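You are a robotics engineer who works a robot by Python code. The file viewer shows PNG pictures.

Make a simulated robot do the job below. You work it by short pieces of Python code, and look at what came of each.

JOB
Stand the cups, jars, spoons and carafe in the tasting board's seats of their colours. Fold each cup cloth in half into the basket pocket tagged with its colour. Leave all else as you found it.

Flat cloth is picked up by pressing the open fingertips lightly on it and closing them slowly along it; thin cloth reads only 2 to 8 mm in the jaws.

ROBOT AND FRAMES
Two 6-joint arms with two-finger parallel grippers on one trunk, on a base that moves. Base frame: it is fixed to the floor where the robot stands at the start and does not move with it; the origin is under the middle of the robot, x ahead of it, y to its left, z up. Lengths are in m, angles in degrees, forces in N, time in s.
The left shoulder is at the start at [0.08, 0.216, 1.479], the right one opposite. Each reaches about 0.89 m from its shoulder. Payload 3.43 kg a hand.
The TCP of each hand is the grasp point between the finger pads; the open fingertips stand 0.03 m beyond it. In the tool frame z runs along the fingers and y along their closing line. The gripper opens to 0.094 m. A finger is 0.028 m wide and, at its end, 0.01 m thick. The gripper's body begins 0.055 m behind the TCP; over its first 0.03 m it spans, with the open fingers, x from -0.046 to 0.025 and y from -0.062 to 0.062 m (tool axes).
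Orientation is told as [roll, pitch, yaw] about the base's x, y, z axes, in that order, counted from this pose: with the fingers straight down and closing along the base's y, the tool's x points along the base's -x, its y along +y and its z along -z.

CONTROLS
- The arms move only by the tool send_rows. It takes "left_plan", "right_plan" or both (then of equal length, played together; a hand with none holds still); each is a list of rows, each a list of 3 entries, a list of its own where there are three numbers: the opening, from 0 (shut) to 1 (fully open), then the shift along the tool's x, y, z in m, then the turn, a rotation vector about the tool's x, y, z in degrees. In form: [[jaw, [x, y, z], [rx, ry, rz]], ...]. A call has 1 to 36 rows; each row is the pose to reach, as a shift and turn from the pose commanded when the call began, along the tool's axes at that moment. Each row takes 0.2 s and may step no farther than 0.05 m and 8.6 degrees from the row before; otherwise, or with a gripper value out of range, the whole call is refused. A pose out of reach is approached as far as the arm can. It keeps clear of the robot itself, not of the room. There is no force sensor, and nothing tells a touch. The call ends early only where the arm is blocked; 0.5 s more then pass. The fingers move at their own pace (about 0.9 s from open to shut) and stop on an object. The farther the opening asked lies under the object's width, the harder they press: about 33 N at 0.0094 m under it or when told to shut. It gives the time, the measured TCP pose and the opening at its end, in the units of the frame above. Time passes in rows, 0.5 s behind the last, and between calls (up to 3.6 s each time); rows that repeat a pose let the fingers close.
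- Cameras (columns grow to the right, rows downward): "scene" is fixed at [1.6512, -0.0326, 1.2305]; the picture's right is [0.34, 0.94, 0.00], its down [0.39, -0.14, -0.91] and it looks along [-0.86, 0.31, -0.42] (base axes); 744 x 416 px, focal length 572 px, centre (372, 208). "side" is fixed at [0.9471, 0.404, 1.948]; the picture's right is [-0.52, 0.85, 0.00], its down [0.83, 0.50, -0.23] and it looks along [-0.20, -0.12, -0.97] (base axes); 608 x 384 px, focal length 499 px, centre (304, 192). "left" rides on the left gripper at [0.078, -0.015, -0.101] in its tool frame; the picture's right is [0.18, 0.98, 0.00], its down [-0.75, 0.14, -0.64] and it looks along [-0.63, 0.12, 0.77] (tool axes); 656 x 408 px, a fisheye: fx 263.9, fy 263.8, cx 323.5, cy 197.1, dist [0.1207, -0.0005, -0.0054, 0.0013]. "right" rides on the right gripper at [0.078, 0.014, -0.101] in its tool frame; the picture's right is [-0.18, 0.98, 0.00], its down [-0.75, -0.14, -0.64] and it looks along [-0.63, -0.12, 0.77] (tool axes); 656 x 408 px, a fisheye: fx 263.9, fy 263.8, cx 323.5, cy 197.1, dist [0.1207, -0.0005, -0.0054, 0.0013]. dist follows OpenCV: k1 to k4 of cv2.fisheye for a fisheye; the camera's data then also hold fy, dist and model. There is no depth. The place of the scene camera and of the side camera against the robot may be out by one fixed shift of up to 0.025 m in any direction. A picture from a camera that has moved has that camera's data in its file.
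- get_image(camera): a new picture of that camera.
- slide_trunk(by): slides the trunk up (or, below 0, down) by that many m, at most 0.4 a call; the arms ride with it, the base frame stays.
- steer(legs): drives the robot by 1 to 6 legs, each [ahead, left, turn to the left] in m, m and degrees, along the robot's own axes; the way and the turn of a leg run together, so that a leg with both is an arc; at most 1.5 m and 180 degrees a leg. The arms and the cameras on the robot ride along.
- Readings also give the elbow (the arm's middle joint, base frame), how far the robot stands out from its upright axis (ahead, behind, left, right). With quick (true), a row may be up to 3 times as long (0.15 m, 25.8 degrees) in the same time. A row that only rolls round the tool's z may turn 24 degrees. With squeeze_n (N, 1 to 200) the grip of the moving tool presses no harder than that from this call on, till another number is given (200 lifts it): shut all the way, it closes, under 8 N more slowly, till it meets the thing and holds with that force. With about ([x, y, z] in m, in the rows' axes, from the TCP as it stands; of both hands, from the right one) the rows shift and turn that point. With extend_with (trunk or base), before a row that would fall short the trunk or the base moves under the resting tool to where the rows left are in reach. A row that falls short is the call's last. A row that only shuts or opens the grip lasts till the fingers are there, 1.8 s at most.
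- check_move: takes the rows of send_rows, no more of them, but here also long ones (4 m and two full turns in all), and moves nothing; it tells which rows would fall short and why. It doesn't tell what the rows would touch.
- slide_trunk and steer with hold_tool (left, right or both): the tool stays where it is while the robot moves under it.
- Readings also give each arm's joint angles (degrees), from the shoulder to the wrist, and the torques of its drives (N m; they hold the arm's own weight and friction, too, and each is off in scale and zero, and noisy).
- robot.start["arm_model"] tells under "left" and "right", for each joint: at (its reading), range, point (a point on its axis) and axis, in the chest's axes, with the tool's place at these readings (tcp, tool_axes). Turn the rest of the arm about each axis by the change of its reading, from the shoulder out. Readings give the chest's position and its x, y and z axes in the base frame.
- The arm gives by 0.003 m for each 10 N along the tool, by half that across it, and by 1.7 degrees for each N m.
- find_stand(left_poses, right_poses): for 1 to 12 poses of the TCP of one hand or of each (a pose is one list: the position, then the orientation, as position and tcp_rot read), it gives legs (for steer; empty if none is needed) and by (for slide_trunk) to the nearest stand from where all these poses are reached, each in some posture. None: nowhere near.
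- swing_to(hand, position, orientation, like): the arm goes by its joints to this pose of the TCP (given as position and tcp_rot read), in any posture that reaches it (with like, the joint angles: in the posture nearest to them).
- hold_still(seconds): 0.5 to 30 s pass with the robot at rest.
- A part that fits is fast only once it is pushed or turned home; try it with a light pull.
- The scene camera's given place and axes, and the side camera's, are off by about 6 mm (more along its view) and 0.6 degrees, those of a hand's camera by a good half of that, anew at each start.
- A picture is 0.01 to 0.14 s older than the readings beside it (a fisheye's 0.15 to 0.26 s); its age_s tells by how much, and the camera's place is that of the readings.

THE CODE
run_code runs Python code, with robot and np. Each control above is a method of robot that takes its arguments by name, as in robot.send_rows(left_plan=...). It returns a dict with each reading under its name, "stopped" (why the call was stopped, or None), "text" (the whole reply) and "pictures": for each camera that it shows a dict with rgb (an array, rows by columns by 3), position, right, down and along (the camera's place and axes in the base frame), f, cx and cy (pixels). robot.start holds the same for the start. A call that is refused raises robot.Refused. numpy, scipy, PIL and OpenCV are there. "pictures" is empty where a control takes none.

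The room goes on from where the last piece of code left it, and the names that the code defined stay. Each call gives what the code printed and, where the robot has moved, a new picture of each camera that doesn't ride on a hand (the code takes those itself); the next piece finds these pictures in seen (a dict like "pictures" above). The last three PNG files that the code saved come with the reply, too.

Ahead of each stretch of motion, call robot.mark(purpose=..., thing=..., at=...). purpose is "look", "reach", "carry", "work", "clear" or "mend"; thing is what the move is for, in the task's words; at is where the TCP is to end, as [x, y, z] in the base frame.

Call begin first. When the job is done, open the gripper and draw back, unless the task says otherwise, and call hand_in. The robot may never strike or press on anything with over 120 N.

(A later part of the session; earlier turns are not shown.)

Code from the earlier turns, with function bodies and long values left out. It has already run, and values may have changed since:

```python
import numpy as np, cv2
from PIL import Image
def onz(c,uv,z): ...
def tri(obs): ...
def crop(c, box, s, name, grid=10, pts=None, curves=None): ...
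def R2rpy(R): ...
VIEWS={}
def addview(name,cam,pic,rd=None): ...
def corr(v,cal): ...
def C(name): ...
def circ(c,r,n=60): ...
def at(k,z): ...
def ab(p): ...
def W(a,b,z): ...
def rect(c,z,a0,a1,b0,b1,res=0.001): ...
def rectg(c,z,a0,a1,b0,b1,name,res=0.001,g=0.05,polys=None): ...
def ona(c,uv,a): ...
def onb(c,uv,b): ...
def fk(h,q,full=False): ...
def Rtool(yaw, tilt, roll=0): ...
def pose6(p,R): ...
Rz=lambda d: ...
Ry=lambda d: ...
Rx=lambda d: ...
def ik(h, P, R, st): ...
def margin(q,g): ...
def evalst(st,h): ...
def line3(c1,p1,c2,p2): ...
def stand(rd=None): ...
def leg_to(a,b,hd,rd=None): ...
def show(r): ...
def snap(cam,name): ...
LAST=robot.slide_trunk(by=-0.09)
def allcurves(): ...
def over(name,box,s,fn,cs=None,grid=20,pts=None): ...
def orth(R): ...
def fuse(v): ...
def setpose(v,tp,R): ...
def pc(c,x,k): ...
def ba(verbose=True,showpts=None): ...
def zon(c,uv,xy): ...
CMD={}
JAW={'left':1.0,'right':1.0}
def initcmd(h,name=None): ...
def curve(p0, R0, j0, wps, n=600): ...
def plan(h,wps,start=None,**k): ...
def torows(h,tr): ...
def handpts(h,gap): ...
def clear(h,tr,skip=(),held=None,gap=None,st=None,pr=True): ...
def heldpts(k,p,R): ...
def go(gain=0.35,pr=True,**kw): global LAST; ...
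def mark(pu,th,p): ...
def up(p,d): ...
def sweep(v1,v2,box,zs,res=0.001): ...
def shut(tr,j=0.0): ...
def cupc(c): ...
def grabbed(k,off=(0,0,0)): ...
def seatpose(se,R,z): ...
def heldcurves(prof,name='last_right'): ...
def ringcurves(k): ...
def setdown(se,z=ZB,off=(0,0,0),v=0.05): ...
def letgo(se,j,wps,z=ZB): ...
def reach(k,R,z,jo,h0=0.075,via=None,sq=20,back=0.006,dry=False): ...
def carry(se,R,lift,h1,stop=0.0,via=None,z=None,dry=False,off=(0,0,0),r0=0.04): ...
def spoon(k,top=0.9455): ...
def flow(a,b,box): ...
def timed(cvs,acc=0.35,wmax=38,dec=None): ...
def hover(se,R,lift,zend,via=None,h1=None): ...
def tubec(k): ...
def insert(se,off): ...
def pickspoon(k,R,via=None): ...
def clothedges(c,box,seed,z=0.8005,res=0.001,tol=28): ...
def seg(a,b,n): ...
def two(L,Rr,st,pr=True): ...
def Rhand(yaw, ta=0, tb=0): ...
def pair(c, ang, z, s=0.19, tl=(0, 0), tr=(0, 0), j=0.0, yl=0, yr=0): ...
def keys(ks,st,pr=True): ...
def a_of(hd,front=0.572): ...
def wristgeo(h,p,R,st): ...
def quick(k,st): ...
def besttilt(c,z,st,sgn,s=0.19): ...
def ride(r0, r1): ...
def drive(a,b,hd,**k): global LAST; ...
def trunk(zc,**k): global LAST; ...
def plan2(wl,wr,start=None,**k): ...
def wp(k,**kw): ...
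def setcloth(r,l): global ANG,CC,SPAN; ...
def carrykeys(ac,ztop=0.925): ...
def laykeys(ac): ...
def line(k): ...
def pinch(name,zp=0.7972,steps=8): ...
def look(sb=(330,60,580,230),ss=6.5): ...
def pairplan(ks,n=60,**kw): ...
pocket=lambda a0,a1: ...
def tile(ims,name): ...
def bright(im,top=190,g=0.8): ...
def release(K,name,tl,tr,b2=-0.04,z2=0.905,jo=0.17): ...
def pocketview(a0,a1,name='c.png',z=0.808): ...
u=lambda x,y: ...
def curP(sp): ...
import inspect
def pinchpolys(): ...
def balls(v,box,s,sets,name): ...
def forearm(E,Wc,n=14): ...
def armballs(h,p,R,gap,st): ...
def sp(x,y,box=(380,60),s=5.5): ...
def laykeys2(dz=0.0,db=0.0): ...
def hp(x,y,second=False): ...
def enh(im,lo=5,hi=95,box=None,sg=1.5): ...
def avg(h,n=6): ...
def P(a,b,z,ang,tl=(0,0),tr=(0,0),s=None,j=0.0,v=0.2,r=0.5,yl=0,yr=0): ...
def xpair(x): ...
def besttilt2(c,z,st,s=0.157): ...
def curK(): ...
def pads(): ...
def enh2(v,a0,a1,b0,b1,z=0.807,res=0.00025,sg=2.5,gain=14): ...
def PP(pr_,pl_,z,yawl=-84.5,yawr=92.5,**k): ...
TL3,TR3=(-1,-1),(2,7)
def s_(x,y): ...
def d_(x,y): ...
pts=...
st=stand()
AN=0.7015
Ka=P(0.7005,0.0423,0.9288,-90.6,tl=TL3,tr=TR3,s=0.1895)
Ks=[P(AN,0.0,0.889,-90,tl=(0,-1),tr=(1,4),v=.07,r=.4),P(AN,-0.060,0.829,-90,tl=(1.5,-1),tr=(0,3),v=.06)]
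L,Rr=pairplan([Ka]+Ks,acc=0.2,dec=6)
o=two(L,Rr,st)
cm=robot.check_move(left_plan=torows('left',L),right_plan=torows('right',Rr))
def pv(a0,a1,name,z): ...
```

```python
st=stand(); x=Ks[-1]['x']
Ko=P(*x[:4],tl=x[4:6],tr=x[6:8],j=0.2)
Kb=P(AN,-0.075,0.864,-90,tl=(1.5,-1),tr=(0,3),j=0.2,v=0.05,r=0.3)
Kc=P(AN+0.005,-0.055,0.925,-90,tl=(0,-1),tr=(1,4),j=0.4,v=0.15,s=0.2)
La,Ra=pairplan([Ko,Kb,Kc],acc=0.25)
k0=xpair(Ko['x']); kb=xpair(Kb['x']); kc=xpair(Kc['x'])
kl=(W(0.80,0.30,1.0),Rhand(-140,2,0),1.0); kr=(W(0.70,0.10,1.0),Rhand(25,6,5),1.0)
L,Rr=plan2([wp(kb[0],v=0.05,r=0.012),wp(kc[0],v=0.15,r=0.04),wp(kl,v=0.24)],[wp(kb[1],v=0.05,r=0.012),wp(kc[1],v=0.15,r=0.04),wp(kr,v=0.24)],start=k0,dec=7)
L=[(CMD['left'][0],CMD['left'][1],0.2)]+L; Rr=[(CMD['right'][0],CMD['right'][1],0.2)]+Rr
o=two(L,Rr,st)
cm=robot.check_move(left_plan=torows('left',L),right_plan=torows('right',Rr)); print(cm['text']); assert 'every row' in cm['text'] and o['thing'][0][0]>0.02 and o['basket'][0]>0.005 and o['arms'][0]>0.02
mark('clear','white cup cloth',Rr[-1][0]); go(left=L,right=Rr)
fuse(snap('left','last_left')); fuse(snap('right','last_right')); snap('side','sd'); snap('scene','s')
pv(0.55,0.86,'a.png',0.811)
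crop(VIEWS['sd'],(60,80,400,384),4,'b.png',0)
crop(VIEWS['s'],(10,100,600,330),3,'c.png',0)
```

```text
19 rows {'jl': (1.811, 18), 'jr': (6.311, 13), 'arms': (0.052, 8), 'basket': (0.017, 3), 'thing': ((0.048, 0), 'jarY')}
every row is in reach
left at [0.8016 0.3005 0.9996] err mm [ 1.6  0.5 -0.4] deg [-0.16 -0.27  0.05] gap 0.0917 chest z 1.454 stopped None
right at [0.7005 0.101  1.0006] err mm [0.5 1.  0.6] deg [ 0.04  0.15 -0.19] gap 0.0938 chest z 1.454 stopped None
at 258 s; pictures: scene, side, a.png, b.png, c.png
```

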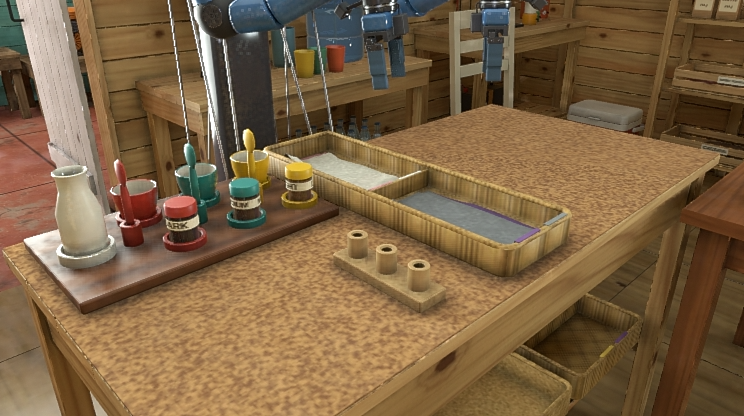

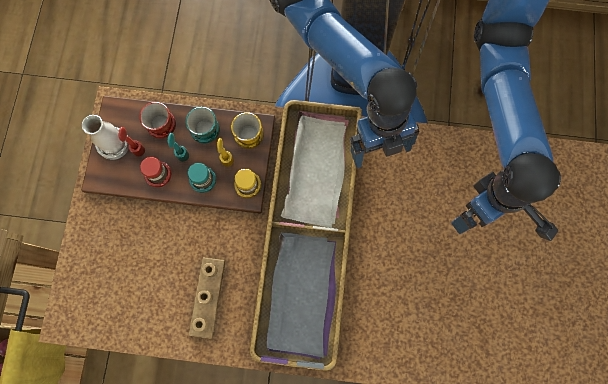

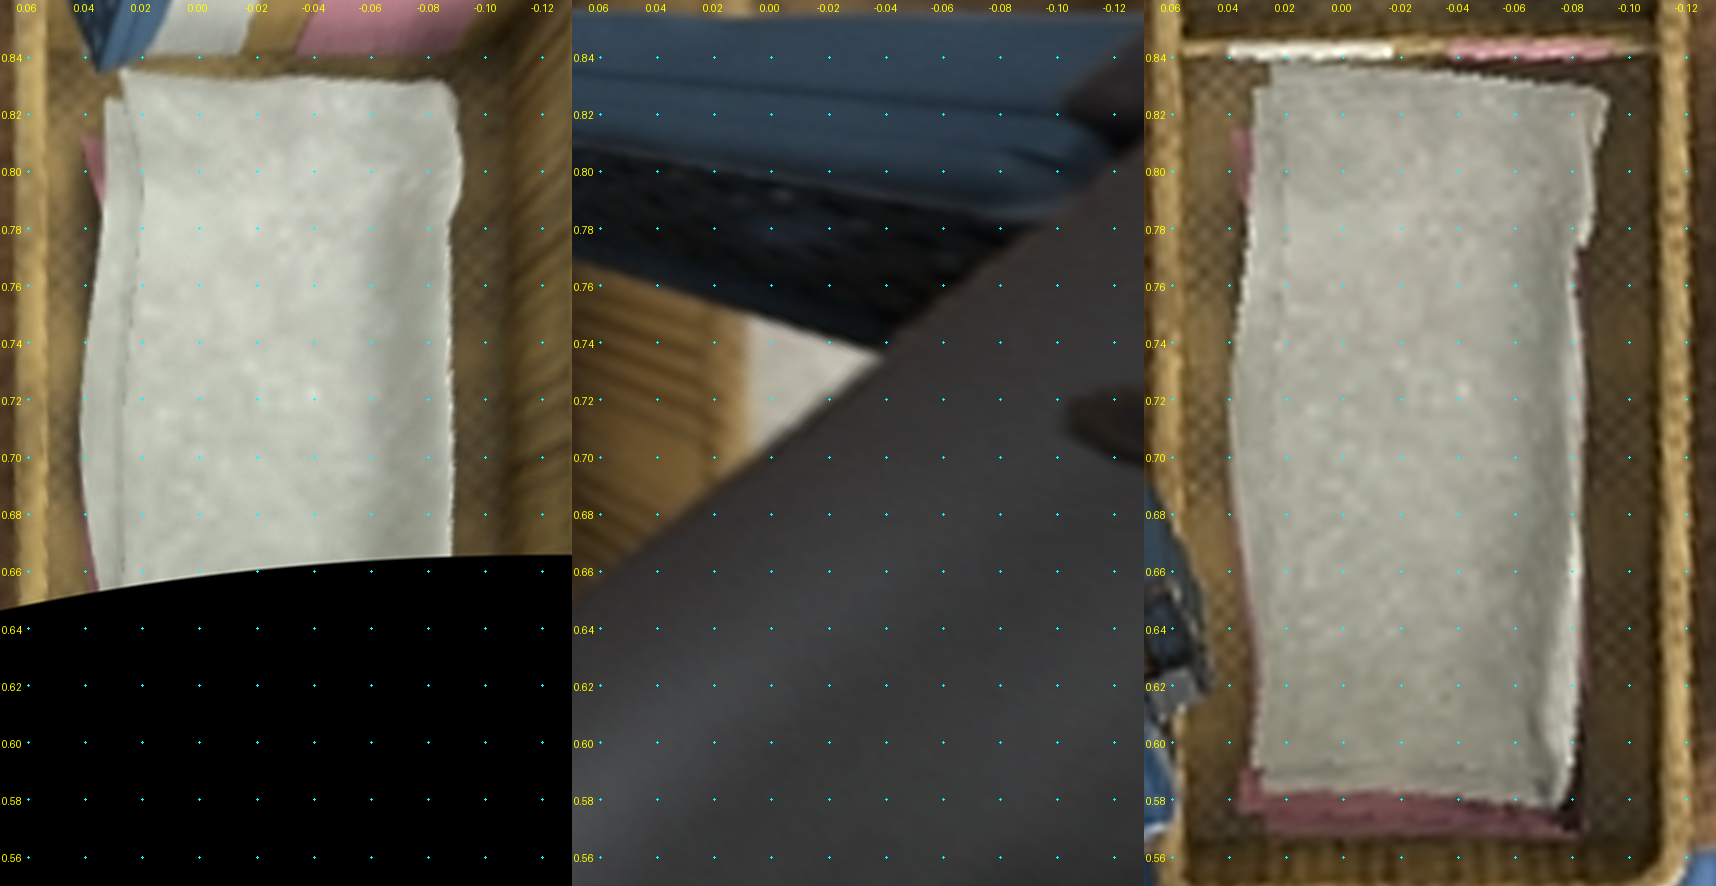

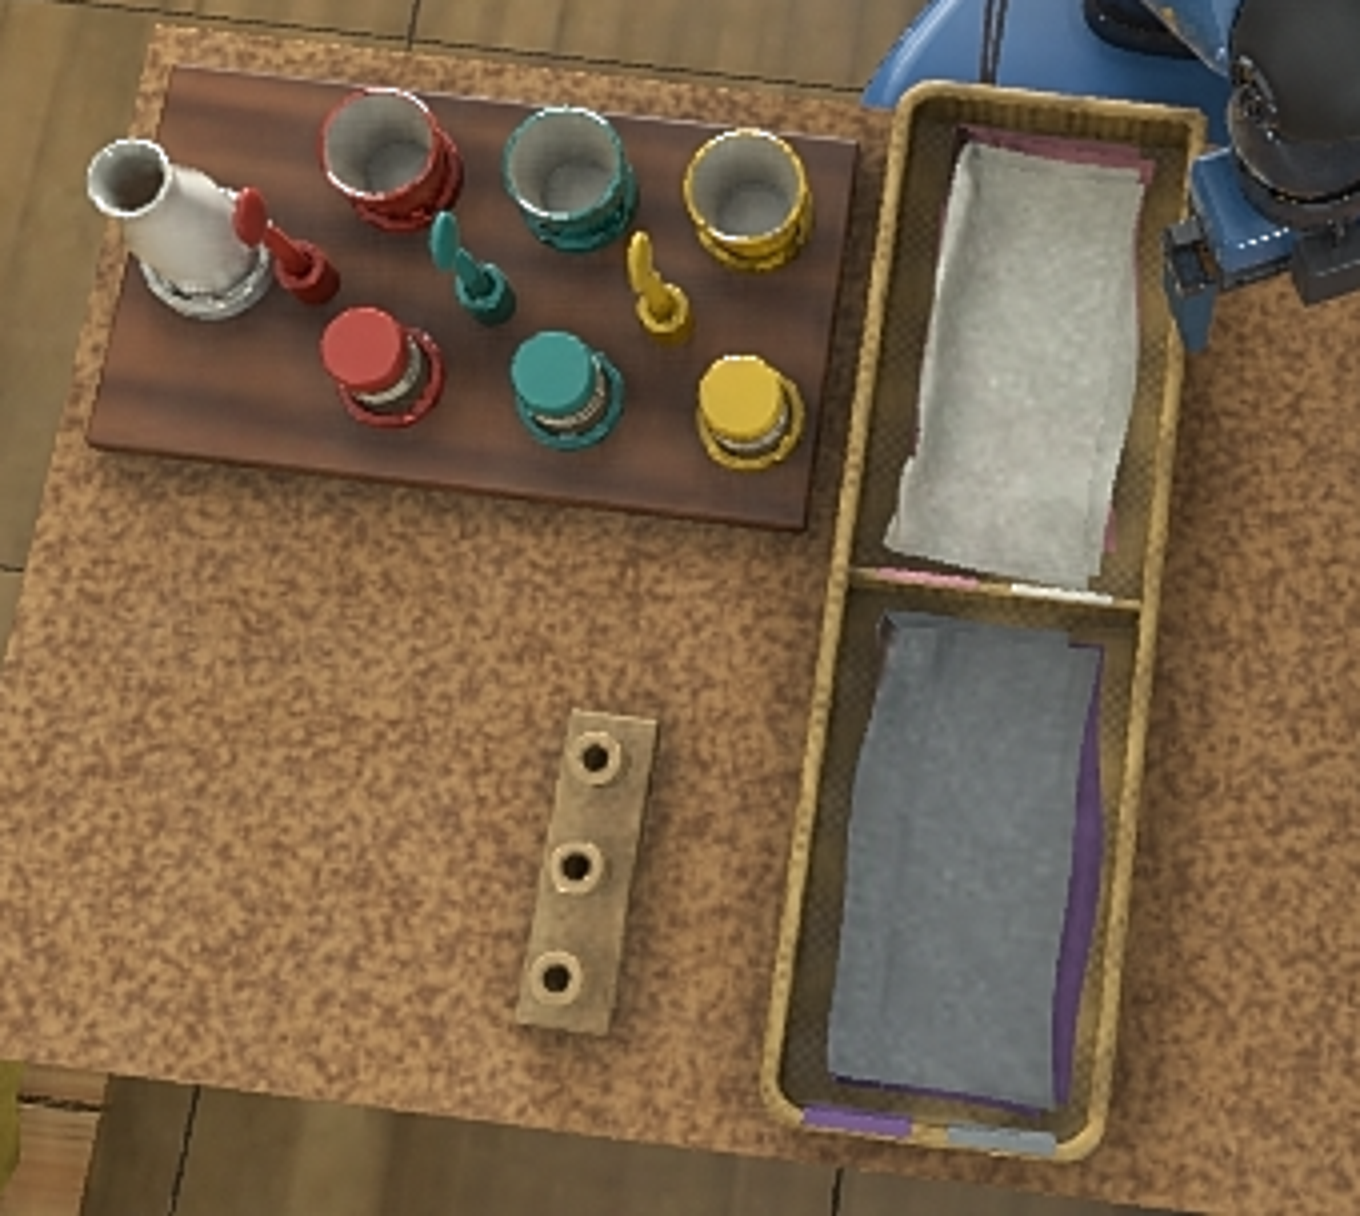

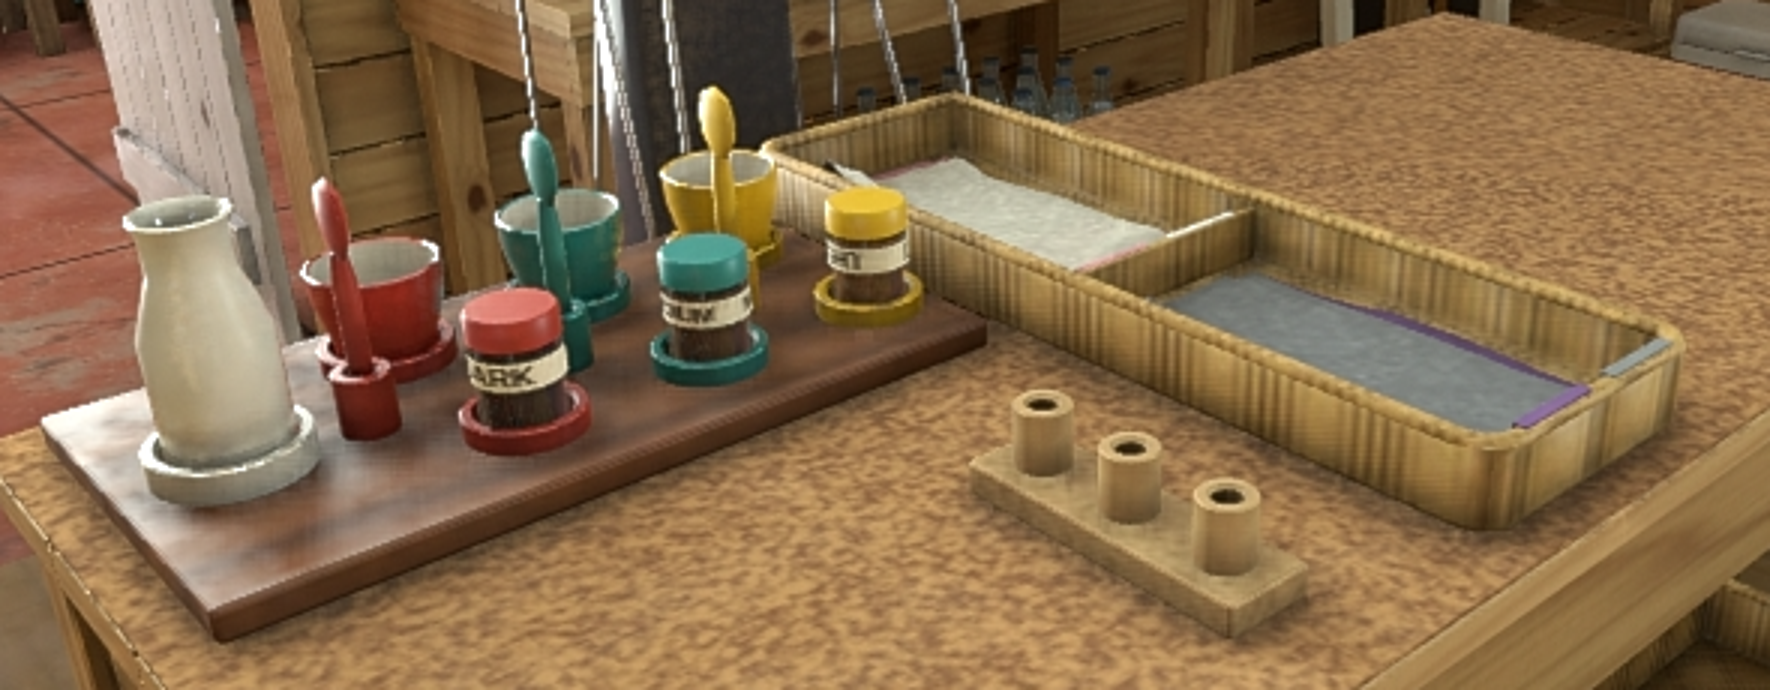

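```python
def avgv(cam,name,n=6):
    v=snap(cam,name); acc=VIEWS[name]['rgb'].astype(float)
    for i in range(n-1): acc+=robot.get_image(camera=cam)['pictures'][cam]['rgb']
    VIEWS[name]['rgb']=(acc/n).astype(np.uint8)
avgv('scene','s'); avgv('side','sd'); avg('right')
crop(VIEWS['s'],(270,135,410,200),12,'a.png',10)
crop(VIEWS['sd'],(275,100,360,235),9,'b.png',10)
crop(VIEWS['last_right'],(100,0,400,150),5.5,'c.png',20)
```

```text
at 258 s; pictures: a.png, b.png, c.png
```

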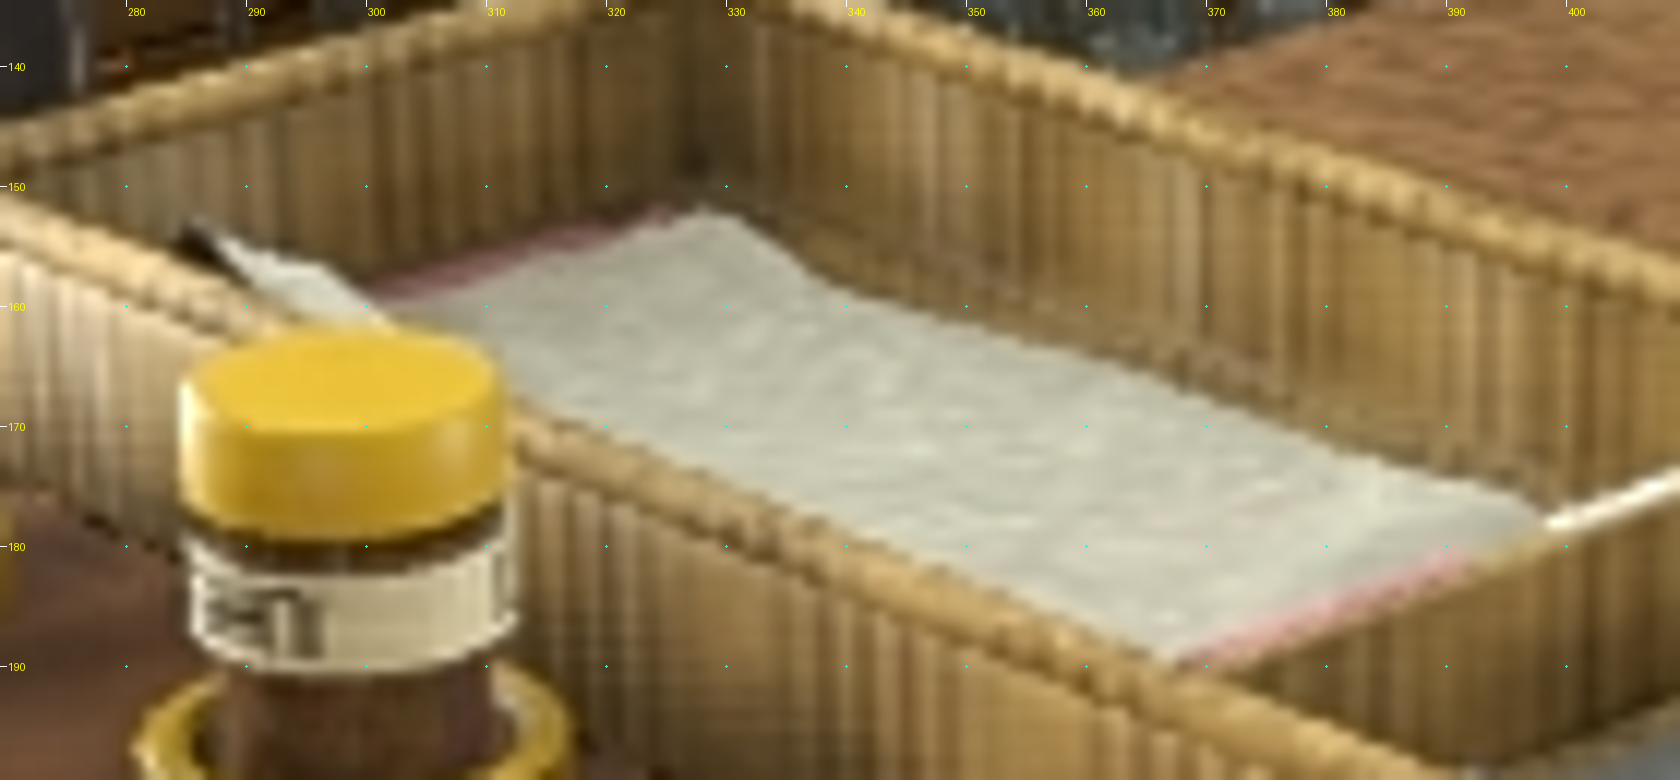

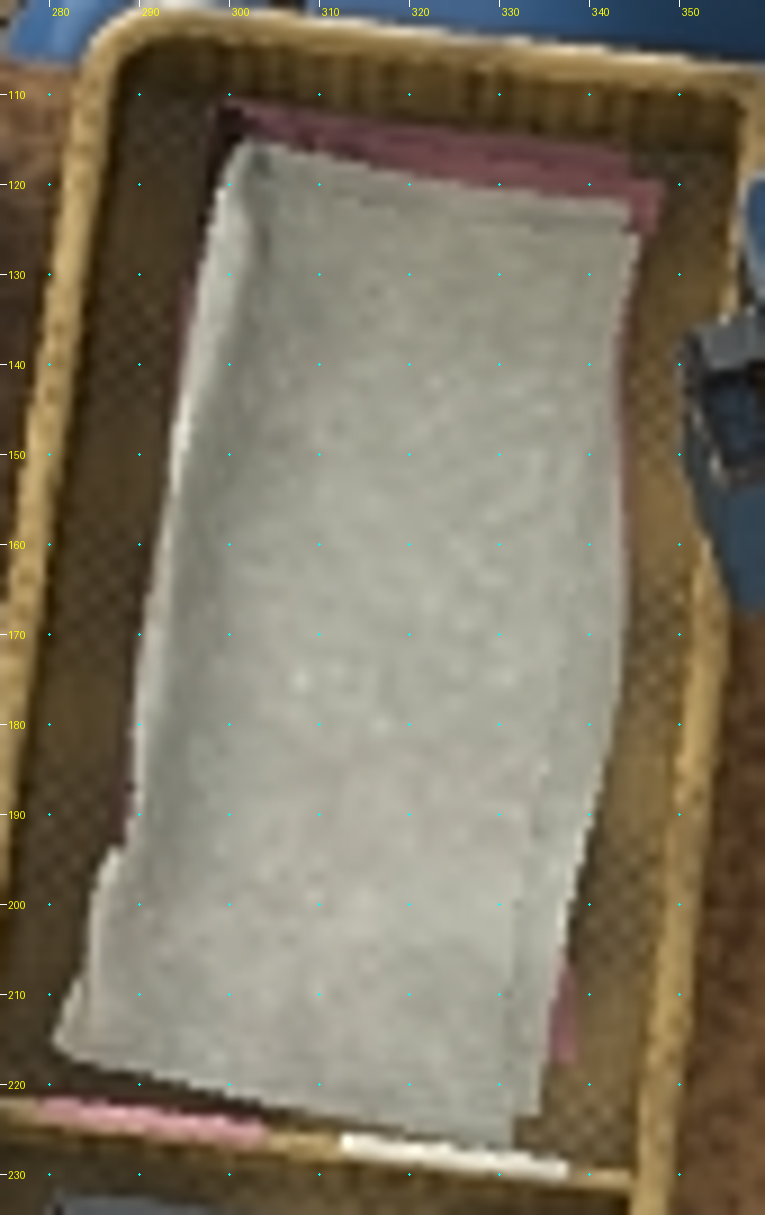

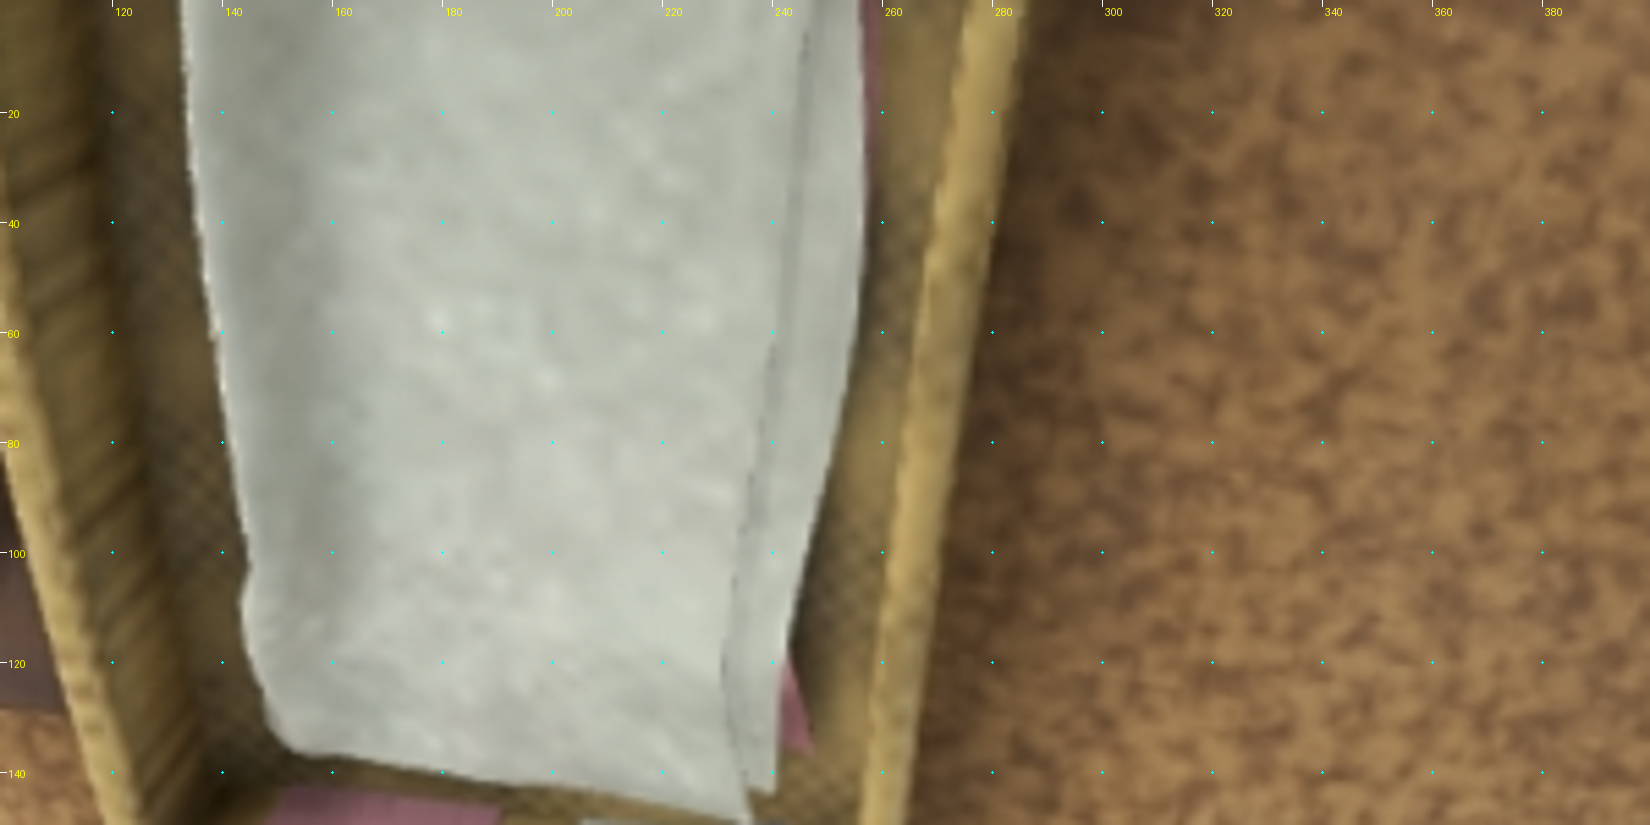

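```python
o=tri([(C('s'),(286,153)),(C('sd'),(301.5,115.7))]); print(ab(o[0]).round(4),o[1])
for uv in((286,153),(290,155),(296,156.7),(301,160.5)):
    print(uv,[ab(onb(C('s'),uv,b)).round(3)[0].tolist() for b in(-0.07,-0.076,-0.082)])
# crest along the length: side and right cameras
for a in(0.68,0.72,0.76):
    print(a)
tile([rectg(C(v),z,0.55,0.86,-0.12,-0.03,None,0.00035,0.02) for z in(0.815,0.83) for v in('last_right','sd')],'a.png')
```

```text
[ 0.589  -0.074   0.8358] [[0.3, 0.1], [-0.1, -0.2]]
(286, 153) [[0.582, -0.07, 0.833], [0.591, -0.076, 0.837], [0.6, -0.082, 0.841]]
(290, 155) [[0.596, -0.07, 0.833], [0.604, -0.076, 0.836], [0.613, -0.082, 0.84]]
(296, 156.7) [[0.616, -0.07, 0.834], [0.624, -0.076, 0.838], [0.633, -0.082, 0.841]]
(301, 160.5) [[0.632, -0.07, 0.83], [0.64, -0.076, 0.834], [0.648, -0.082, 0.837]]
0.68
0.72
0.76
at 258 s; pictures: a.png
```

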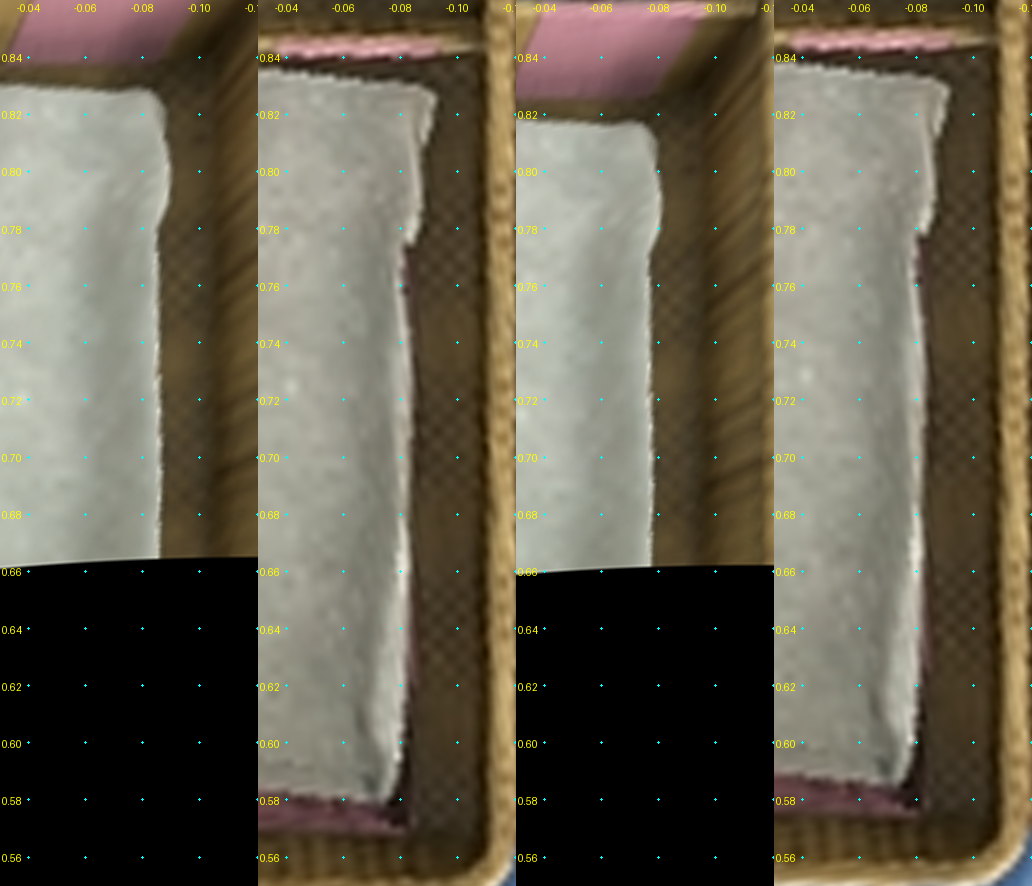

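```python
st=stand(); As=0.634; js=0.6
def kk(a,b,z,yaw=90,j=js,tb=0): R=Rhand(yaw,0,tb); return (W(a,b,z)-0.03*R[:,2],R,j)
wps=[wp(kk(As+0.004,-0.02,0.875,85),v=0.2,r=0.03),wp(kk(As,-0.038,0.825),v=0.1,r=0.012),wp(kk(As,-0.078,0.8225),v=0.05,r=0.006),wp(kk(As,-0.087,0.814),v=0.03)]
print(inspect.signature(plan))
Rr=timed([curve(CMD['right'][0],CMD['right'][1],JAW['right'],wps)],acc=0.3)[0]
Lh=[(CMD['left'][0],CMD['left'][1],JAW['left'])]*len(Rr); o=two(Lh,Rr,st)
print(robot.check_move(right_plan=torows('right',Rr))['text'])
for r in Rr: print(ab(r[0]+0.03*r[1][:,2]).round(3),round(r[2],2),two(Lh[:1],[r],st,False)['basket'][0])
```

```text
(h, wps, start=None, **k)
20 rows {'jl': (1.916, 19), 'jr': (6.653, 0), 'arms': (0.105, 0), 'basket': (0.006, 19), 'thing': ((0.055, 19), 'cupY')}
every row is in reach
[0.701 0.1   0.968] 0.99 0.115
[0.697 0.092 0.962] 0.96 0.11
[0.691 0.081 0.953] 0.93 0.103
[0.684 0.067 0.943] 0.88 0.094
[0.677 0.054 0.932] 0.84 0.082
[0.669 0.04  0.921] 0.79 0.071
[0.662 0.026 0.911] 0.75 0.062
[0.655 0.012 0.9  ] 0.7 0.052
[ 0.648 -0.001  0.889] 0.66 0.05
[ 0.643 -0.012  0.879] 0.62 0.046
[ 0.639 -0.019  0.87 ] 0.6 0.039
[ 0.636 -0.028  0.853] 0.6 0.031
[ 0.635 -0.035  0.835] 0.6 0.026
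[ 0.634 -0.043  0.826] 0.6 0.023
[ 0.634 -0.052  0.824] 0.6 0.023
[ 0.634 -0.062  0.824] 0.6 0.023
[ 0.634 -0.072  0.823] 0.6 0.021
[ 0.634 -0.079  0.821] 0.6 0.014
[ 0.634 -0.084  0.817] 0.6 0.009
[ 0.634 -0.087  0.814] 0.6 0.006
at 258 s; pictures: scene, side
```

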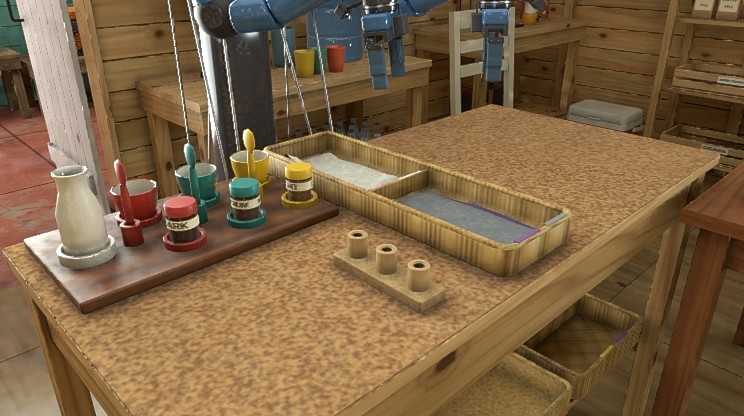

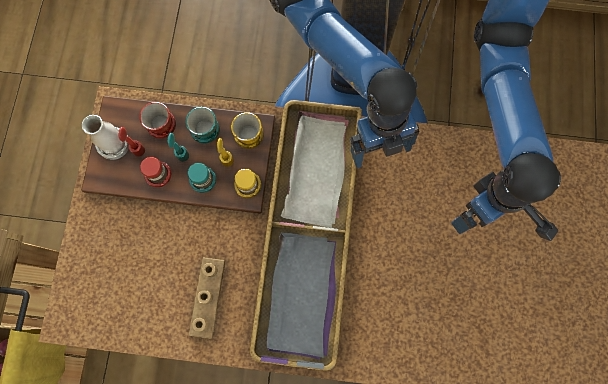

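```python
mark('work','white cup cloth',Rr[-1][0]); go(right=Rr,gain=0); print(LAST['right_joint torques'])
wps=[wp(kk(As,-0.085,0.862),v=0.09,r=0.02),wp(kk(As+0.01,-0.03,0.925,90,0.8),v=0.2,r=0.04),wp((W(0.68,0.10,0.985),Rhand(90,4,3),1.0),v=0.22)]
Rr=timed([curve(CMD['right'][0],CMD['right'][1],JAW['right'],wps)],acc=0.3,dec=7)[0]
Lh=[(CMD['left'][0],CMD['left'][1],JAW['left'])]*len(Rr); o=two(Lh,Rr,st)
t=robot.check_move(right_plan=torows('right',Rr))['text']; print(t); assert 'every row' in t and o['arms'][0]>0.03 and o['basket'][0]>0.004
mark('clear','white cup cloth',Rr[-1][0]); go(right=Rr)
avgv('scene','s'); avgv('side','sd'); avg('right')
crop(VIEWS['s'],(270,135,410,200),12,'a.png',10)
crop(VIEWS['sd'],(275,100,360,235),9,'b.png',10)
crop(VIEWS['last_right'],(60,0,560,200),3.3,'c.png',0)
```

```text
right at [ 0.6344 -0.0872  0.8435] err mm [ 0.4 -0.2 -0.5] deg [-0.17 -0.13 -0.01] gap 0.0563 chest z 1.454 stopped None
[-0.66, 3.78, -0.16, 7.12, 0.3, 0.2, 0.01]
12 rows {'jl': (1.916, 11), 'jr': (5.427, 6), 'arms': (0.121, 11), 'basket': (0.006, 0), 'thing': ((0.059, 0), 'ringYb')}
every row is in reach
right at [0.6795 0.0999 0.9845] err mm [-0.5 -0.1 -0.5] deg [-0.2  -0.09 -0.06] gap 0.0939 chest z 1.454 stopped None
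at 266 s; pictures: scene, side, a.png, b.png, c.png
```

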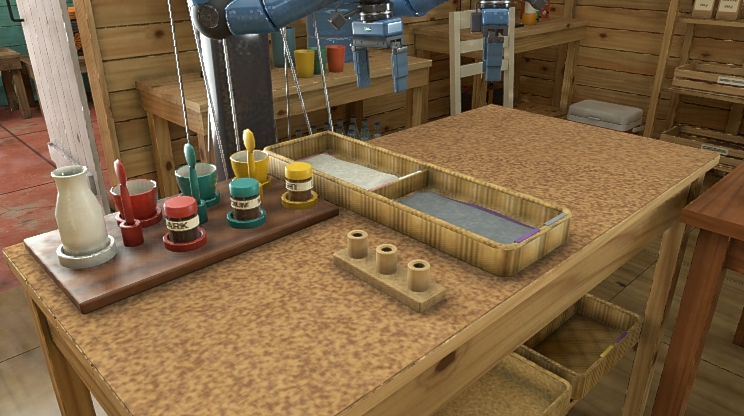

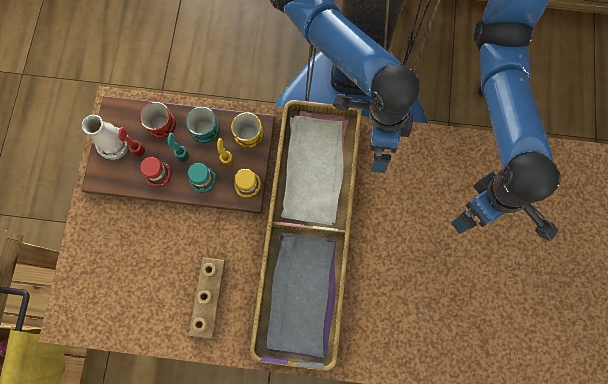

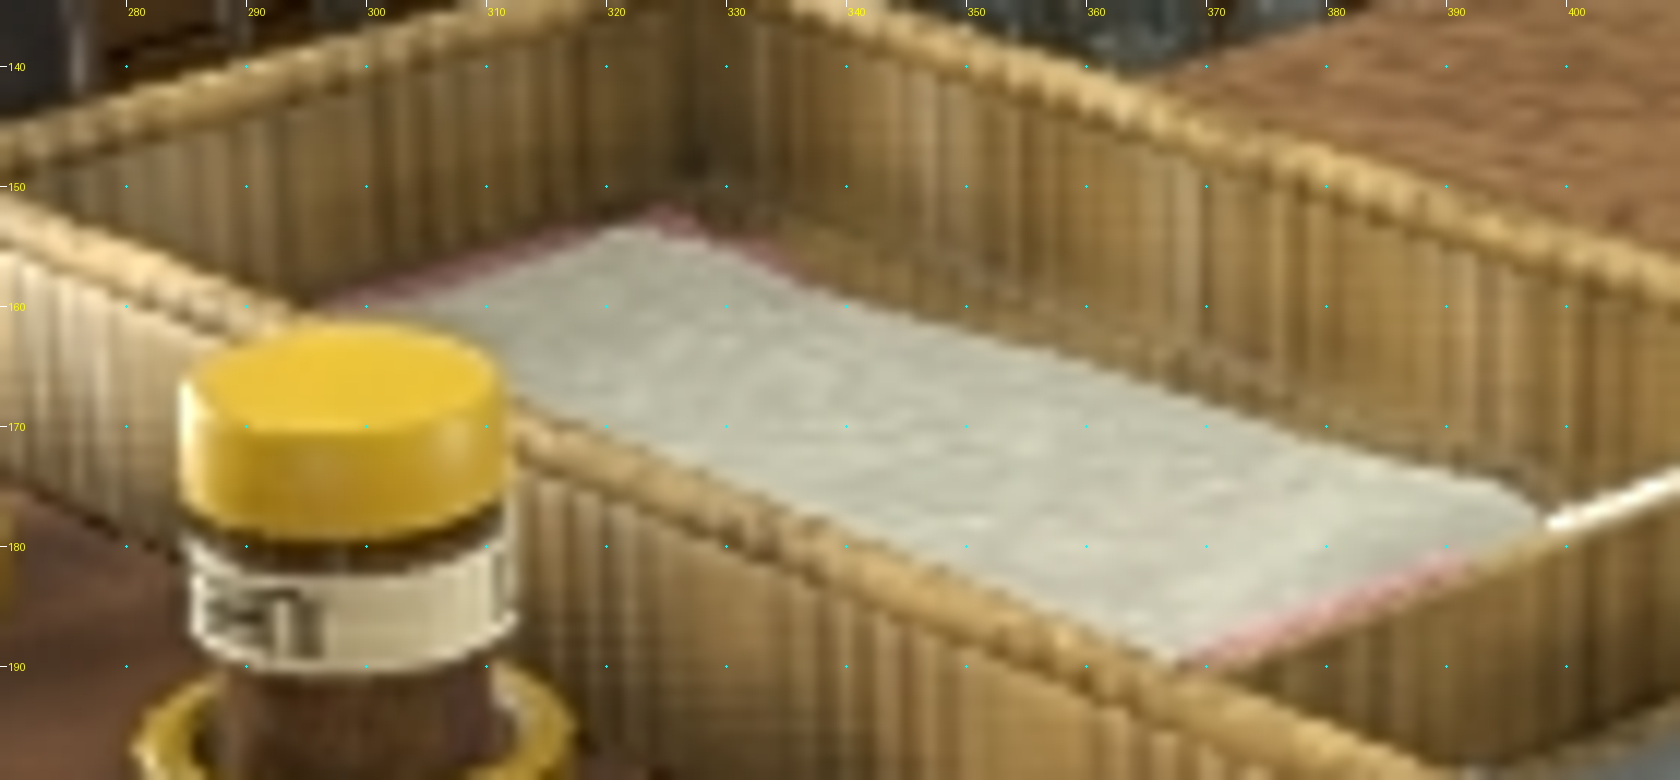

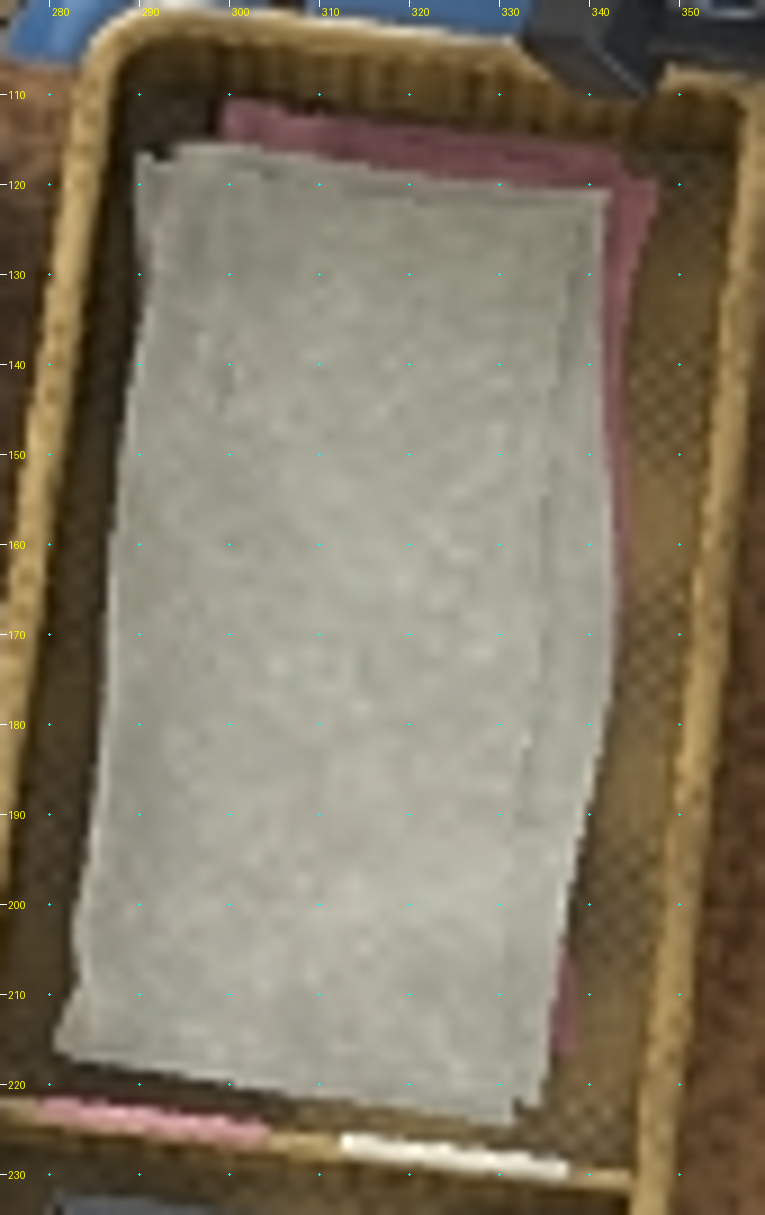

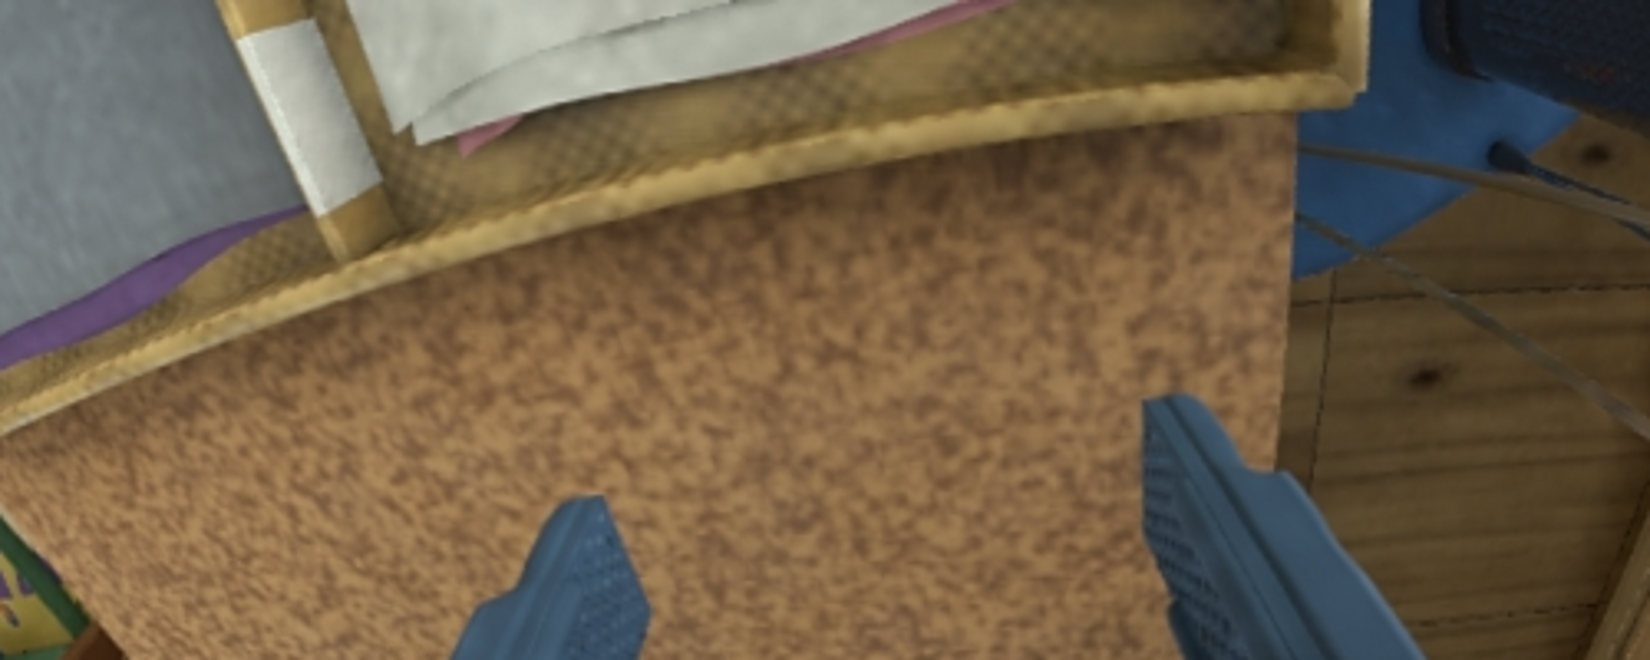

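```python
tile([rectg(C(v),0.81,0.52,1.2,-0.62,0.12,None,0.0009,0.1) for v in('side0','sd')],'a.png')
A=crop(VIEWS['scene0'],(0,0,744,416),1.6,None,0); B=crop(VIEWS['s'],(0,0,744,416),1.6,None,0)
im=Image.new('RGB',(A.width,A.height*2)); im.paste(A,(0,0)); im.paste(B,(0,A.height)); im.save('b.png')
crop(VIEWS['s'],(15,115,345,315),5,'c.png',0)
print(LAST['text'])
```

```text
time_s: 265.7
left_position: [0.6072, 0.6015, 0.9994]
left_tcp_rot: [1.7, 1.5, -115.8]
left_finger_gap: 0.0917
left_joint angles: [2.5, 9.8, 0.0, 105.1, 0.4, -112.6, -142.2]
left_joint torques: [-0.27, 7.52, -0.16, 6.58, 0.11, 0.03, -0.06]
left_elbow: [0.3264, 0.4631, 1.1036]
right_position: [0.5795, 0.3679, 0.9844]
right_tcp_rot: [-3.9, -2.8, 114.2]
right_finger_gap: 0.0939
right_joint angles: [-40.6, 3.1, 0.0, 110.7, -0.5, -108.8, -49.6]
right_joint torques: [0.37, 9.21, -0.15, 7.2, 0.43, 0.15, -0.05]
right_elbow: [0.4423, 0.077, 1.0965]
right joints allow a turn about the tool's z of: [220.0, -120.0]
trunk travel left (down, up): [-0.787, 0.053]
robot x, y, heading: [0.2553, 0.1897, 24.1]
stands out: [0.559, 0.404, 0.382, 0.374]
chest position: [0.2563, 0.1904, 1.454]
chest axes: [[0.9128, 0.4084, -0.0003], [-0.4084, 0.9128, -0.0001], [0.0002, 0.0002, 1.0]]
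at 266 s; pictures: a.png, b.png, c.png
```

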